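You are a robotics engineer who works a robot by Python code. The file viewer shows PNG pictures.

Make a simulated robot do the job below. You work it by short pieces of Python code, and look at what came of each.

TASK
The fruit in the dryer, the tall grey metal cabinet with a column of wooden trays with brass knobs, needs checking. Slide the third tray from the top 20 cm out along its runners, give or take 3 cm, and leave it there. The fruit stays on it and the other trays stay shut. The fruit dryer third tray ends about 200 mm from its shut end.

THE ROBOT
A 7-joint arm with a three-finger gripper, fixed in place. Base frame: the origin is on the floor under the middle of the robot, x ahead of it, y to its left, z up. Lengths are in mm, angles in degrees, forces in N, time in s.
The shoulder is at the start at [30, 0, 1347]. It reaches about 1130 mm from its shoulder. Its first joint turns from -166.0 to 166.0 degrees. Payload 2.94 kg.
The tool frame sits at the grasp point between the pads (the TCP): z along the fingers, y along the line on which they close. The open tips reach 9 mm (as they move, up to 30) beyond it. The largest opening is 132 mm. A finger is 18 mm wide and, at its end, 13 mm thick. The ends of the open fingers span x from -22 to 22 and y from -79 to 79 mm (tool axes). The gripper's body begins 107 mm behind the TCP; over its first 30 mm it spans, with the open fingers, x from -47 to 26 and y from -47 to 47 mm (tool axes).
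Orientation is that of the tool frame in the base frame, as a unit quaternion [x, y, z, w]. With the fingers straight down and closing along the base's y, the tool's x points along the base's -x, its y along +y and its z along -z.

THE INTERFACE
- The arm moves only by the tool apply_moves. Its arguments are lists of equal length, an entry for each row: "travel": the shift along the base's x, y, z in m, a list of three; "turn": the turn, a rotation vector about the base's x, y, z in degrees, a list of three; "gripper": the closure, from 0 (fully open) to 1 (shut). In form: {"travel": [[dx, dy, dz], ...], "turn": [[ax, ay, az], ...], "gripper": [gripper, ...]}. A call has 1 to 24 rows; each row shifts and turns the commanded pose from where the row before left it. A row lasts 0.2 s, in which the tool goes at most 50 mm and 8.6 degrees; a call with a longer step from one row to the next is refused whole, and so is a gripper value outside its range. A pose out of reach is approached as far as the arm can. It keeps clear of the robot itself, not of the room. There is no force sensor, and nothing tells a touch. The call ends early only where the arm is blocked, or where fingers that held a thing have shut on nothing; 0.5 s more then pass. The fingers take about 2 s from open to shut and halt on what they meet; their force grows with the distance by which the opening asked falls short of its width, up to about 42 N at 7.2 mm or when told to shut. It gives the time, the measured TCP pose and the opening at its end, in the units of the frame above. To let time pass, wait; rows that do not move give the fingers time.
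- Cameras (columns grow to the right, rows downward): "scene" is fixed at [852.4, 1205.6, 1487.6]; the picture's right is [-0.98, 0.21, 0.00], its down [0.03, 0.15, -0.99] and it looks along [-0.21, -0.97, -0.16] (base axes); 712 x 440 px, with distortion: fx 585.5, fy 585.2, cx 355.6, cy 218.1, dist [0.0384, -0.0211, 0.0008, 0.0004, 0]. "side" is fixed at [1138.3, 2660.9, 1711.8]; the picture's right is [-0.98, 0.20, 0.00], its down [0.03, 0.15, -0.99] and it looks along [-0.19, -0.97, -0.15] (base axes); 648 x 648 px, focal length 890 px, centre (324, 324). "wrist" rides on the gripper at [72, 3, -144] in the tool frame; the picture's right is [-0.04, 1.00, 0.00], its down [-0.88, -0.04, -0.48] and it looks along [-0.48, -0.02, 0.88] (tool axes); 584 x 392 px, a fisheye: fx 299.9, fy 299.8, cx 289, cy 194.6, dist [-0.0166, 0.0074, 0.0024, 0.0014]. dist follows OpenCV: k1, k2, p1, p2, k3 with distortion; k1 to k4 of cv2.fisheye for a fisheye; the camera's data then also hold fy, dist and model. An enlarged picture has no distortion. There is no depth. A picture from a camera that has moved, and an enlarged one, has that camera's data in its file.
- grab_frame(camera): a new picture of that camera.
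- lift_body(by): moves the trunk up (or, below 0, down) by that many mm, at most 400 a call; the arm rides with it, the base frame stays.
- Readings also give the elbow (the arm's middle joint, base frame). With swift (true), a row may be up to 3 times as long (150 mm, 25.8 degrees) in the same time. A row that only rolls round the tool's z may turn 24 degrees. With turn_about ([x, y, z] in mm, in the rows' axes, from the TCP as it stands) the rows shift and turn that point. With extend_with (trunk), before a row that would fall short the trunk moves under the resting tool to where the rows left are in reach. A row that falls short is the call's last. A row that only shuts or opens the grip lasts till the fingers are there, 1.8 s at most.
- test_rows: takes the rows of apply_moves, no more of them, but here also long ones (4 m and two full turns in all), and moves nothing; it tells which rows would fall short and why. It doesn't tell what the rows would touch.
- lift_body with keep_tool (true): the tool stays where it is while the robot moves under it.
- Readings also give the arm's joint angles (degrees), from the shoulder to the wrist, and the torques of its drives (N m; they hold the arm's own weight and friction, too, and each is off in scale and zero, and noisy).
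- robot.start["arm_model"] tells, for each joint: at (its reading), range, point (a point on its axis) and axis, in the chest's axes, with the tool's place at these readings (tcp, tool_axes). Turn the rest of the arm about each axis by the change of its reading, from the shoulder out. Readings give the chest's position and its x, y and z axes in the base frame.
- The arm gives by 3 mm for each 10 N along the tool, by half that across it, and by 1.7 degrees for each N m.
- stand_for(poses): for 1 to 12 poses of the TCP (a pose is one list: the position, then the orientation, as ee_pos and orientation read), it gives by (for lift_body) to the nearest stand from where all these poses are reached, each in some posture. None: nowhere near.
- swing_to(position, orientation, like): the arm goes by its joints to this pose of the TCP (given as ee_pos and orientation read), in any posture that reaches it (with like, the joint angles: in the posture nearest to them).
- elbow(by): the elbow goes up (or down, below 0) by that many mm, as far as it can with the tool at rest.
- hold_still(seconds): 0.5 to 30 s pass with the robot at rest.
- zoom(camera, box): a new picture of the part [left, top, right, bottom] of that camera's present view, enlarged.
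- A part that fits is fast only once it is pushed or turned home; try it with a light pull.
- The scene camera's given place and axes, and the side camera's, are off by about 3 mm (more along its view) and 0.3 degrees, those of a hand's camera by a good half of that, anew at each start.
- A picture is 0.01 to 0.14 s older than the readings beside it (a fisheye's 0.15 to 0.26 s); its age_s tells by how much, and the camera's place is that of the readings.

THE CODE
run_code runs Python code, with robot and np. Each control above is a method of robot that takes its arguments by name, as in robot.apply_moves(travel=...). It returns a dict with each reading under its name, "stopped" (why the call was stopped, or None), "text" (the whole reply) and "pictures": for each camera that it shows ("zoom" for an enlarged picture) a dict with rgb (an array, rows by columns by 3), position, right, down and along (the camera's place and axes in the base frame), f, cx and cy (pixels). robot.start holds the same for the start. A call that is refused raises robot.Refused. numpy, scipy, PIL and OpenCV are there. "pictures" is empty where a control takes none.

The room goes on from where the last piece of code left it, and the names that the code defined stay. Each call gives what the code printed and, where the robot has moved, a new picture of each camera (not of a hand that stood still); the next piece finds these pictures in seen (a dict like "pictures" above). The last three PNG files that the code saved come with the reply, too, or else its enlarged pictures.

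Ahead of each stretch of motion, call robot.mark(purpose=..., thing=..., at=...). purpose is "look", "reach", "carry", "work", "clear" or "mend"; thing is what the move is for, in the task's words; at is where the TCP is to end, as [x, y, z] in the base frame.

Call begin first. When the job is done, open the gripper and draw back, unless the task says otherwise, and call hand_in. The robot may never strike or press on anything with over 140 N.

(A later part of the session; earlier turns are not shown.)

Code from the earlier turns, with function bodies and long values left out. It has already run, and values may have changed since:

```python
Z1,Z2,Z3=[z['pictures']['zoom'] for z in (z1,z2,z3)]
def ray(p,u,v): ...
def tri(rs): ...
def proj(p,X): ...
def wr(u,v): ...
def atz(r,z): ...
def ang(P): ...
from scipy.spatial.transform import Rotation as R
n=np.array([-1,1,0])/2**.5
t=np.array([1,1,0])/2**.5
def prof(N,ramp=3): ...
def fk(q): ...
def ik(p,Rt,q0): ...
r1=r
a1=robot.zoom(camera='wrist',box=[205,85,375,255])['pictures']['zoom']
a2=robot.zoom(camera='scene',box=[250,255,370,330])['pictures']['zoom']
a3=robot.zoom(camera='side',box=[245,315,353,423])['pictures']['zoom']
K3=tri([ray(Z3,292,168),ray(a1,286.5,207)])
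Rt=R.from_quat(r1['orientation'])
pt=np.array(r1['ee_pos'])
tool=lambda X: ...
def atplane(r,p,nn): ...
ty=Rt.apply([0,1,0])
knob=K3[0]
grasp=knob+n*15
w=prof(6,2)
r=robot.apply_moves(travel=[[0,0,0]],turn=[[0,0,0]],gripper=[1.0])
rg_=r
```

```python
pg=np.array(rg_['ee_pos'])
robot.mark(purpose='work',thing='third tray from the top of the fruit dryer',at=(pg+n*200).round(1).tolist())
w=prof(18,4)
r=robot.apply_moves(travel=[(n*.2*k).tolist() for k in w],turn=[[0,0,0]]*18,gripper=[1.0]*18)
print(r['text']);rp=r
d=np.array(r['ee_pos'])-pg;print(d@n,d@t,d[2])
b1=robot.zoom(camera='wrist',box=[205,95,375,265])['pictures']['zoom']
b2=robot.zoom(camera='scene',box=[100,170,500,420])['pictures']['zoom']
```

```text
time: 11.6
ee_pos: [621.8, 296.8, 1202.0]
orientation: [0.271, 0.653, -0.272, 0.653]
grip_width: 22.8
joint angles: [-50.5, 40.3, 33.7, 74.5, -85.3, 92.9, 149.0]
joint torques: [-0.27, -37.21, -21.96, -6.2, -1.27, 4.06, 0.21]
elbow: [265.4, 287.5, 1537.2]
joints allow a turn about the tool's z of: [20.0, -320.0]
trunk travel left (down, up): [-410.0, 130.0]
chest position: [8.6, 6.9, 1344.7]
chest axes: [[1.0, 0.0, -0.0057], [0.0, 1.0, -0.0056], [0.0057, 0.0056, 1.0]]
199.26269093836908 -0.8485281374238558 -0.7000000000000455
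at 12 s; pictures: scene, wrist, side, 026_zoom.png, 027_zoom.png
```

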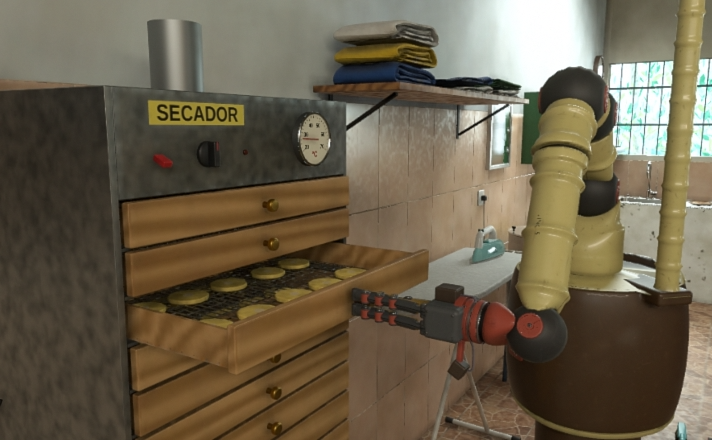

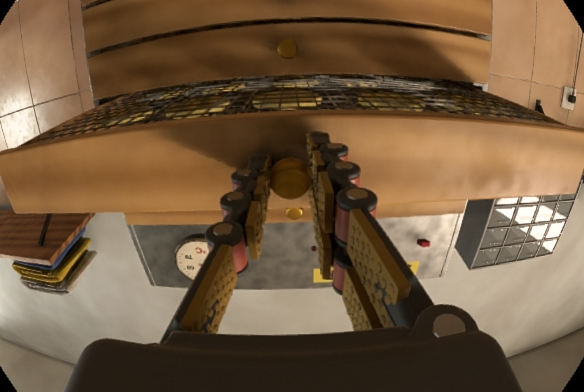

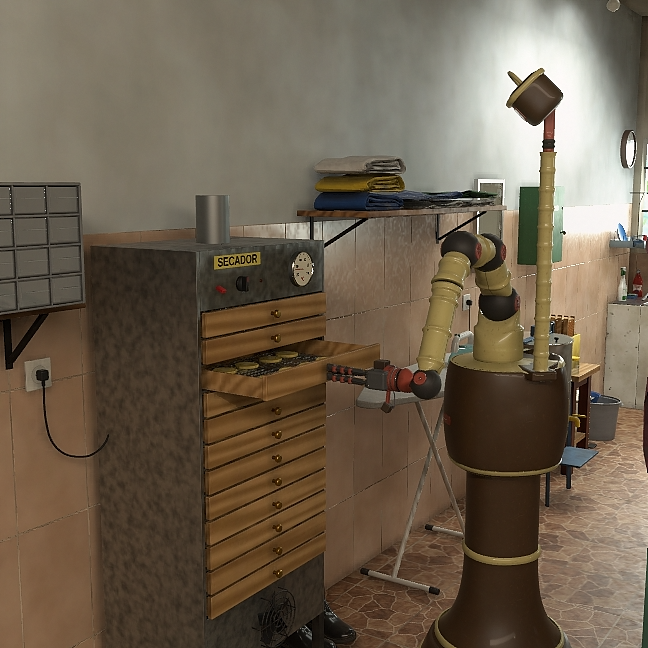

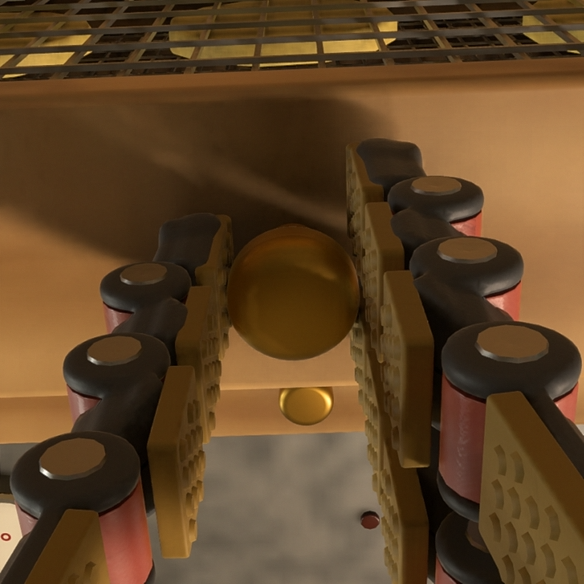

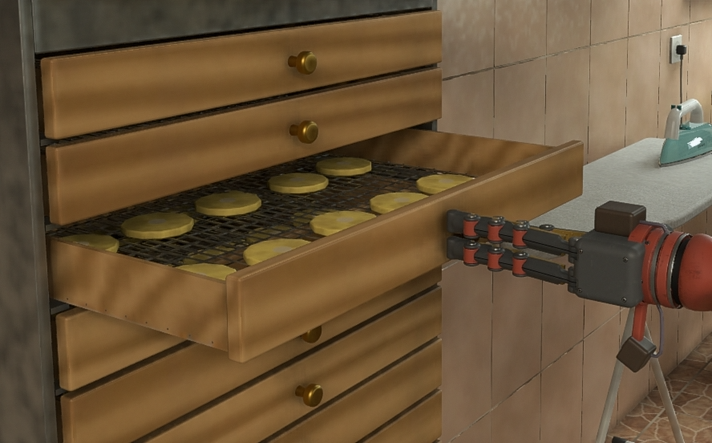

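```python
pp=np.array(rp['ee_pos'])
robot.mark(purpose='clear',thing='brass knob of the third tray from the top',at=(pp+n*110).round(1).tolist())
w=prof(8,3)
r=robot.apply_moves(travel=[[0,0,0]]+[(n*.11*k).tolist() for k in w],turn=[[0,0,0]]*9,gripper=[.55]+[float(g) for g in np.clip(np.linspace(.45,-.2,8),0,1)])
print(r['text'])
c1=robot.zoom(camera='wrist',box=[205,45,375,215])['pictures']['zoom']
c2=robot.zoom(camera='scene',box=[290,240,450,340])['pictures']['zoom']
c3=robot.zoom(camera='side',box=[90,228,510,648])['pictures']['zoom']
print(proj(c1,knob+n*200),proj(c2,knob+n*200))
```

```text
time: 14.6
ee_pos: [544.2, 375.7, 1202.4]
orientation: [0.268, 0.653, -0.271, 0.655]
grip_width: 132.0
joint angles: [-60.2, 42.8, 32.6, 71.0, -77.4, 98.4, 147.4]
joint torques: [0.3, -34.21, -21.19, -6.38, -1.32, 2.21, 0.2]
elbow: [218.8, 329.0, 1526.2]
joints allow a turn about the tool's z of: [30.0, -320.0]
trunk travel left (down, up): [-410.0, 130.0]
chest position: [3.9, 7.8, 1346.6]
chest axes: [[1.0, -0.0001, -0.0035], [0.0, 1.0, -0.0056], [0.0035, 0.0056, 1.0]]
[292.1442544  304.61645657] [351.92589551 255.7102352 ]
at 15 s; pictures: scene, wrist, side, 030_zoom.png, 031_zoom.png, 032_zoom.png
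```

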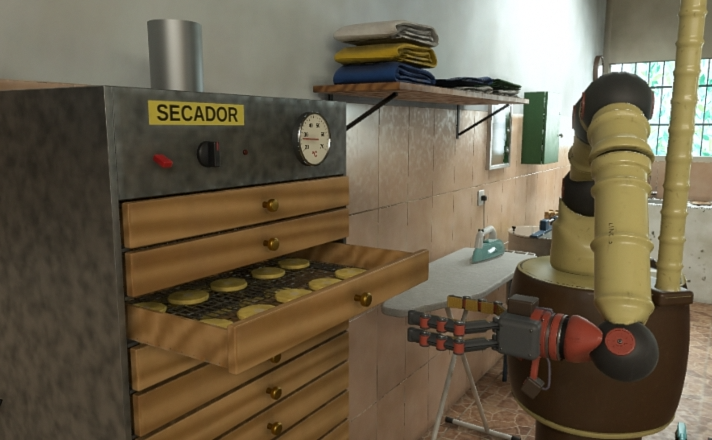

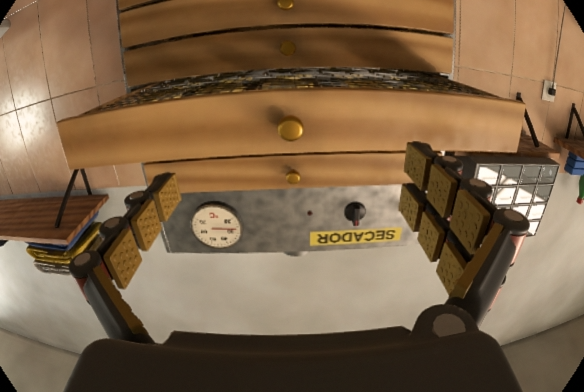

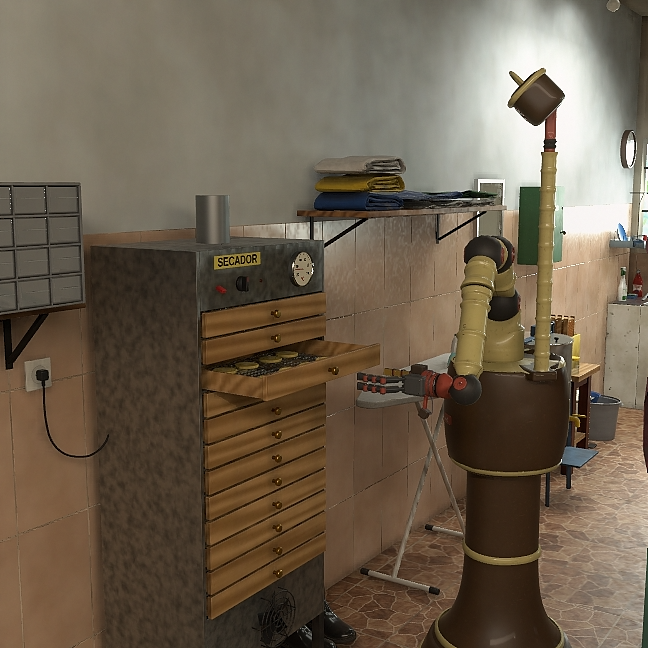

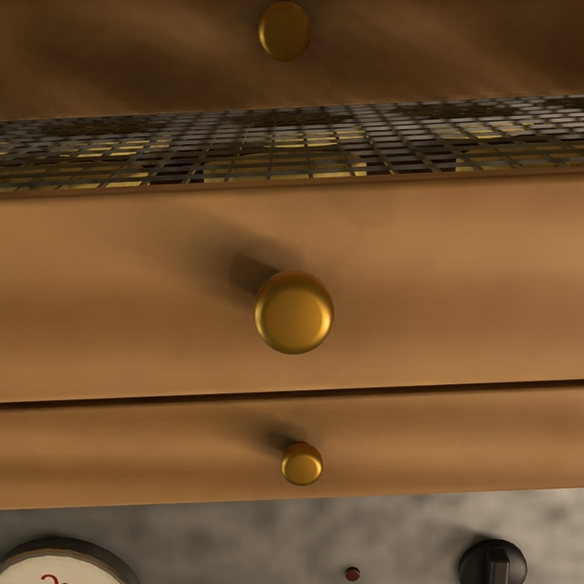

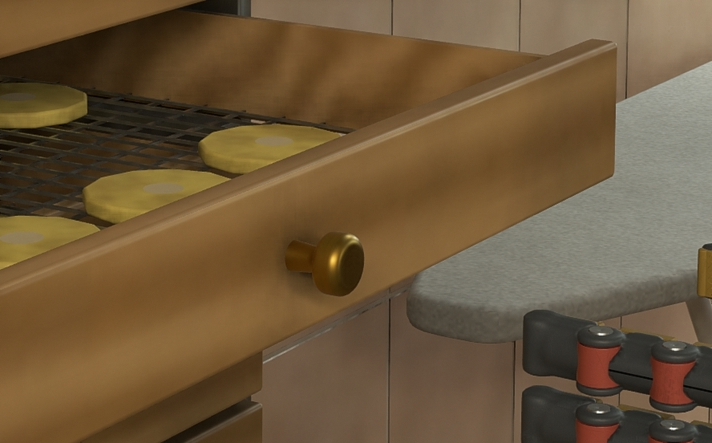

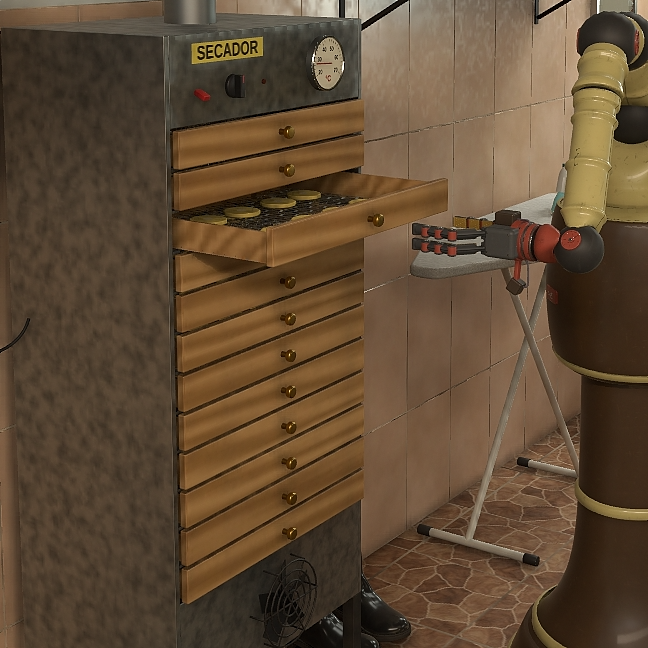

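```python
A=tri([ray(Z1,353,378),ray(a1,286.5,207)])[0];B=tri([ray(c2,338,264),ray(c1,294,312)])[0]
print('travel',(B-A)@n,'sideways',(B-A)@t,'up',(B-A)[2])
print('side cam',(atplane(ray(c3,378,220),knob,t)-atplane(ray(Z2,311,429),knob,t))@n)
```

```text
travel 200.4363134300457 sideways 0.7840564744413607 up 1.328806357390249
side cam 198.11735208360977
at 15 s; pictures: none, as the robot has not moved
```

Request:
hand_in()

```text
Handed in.
```

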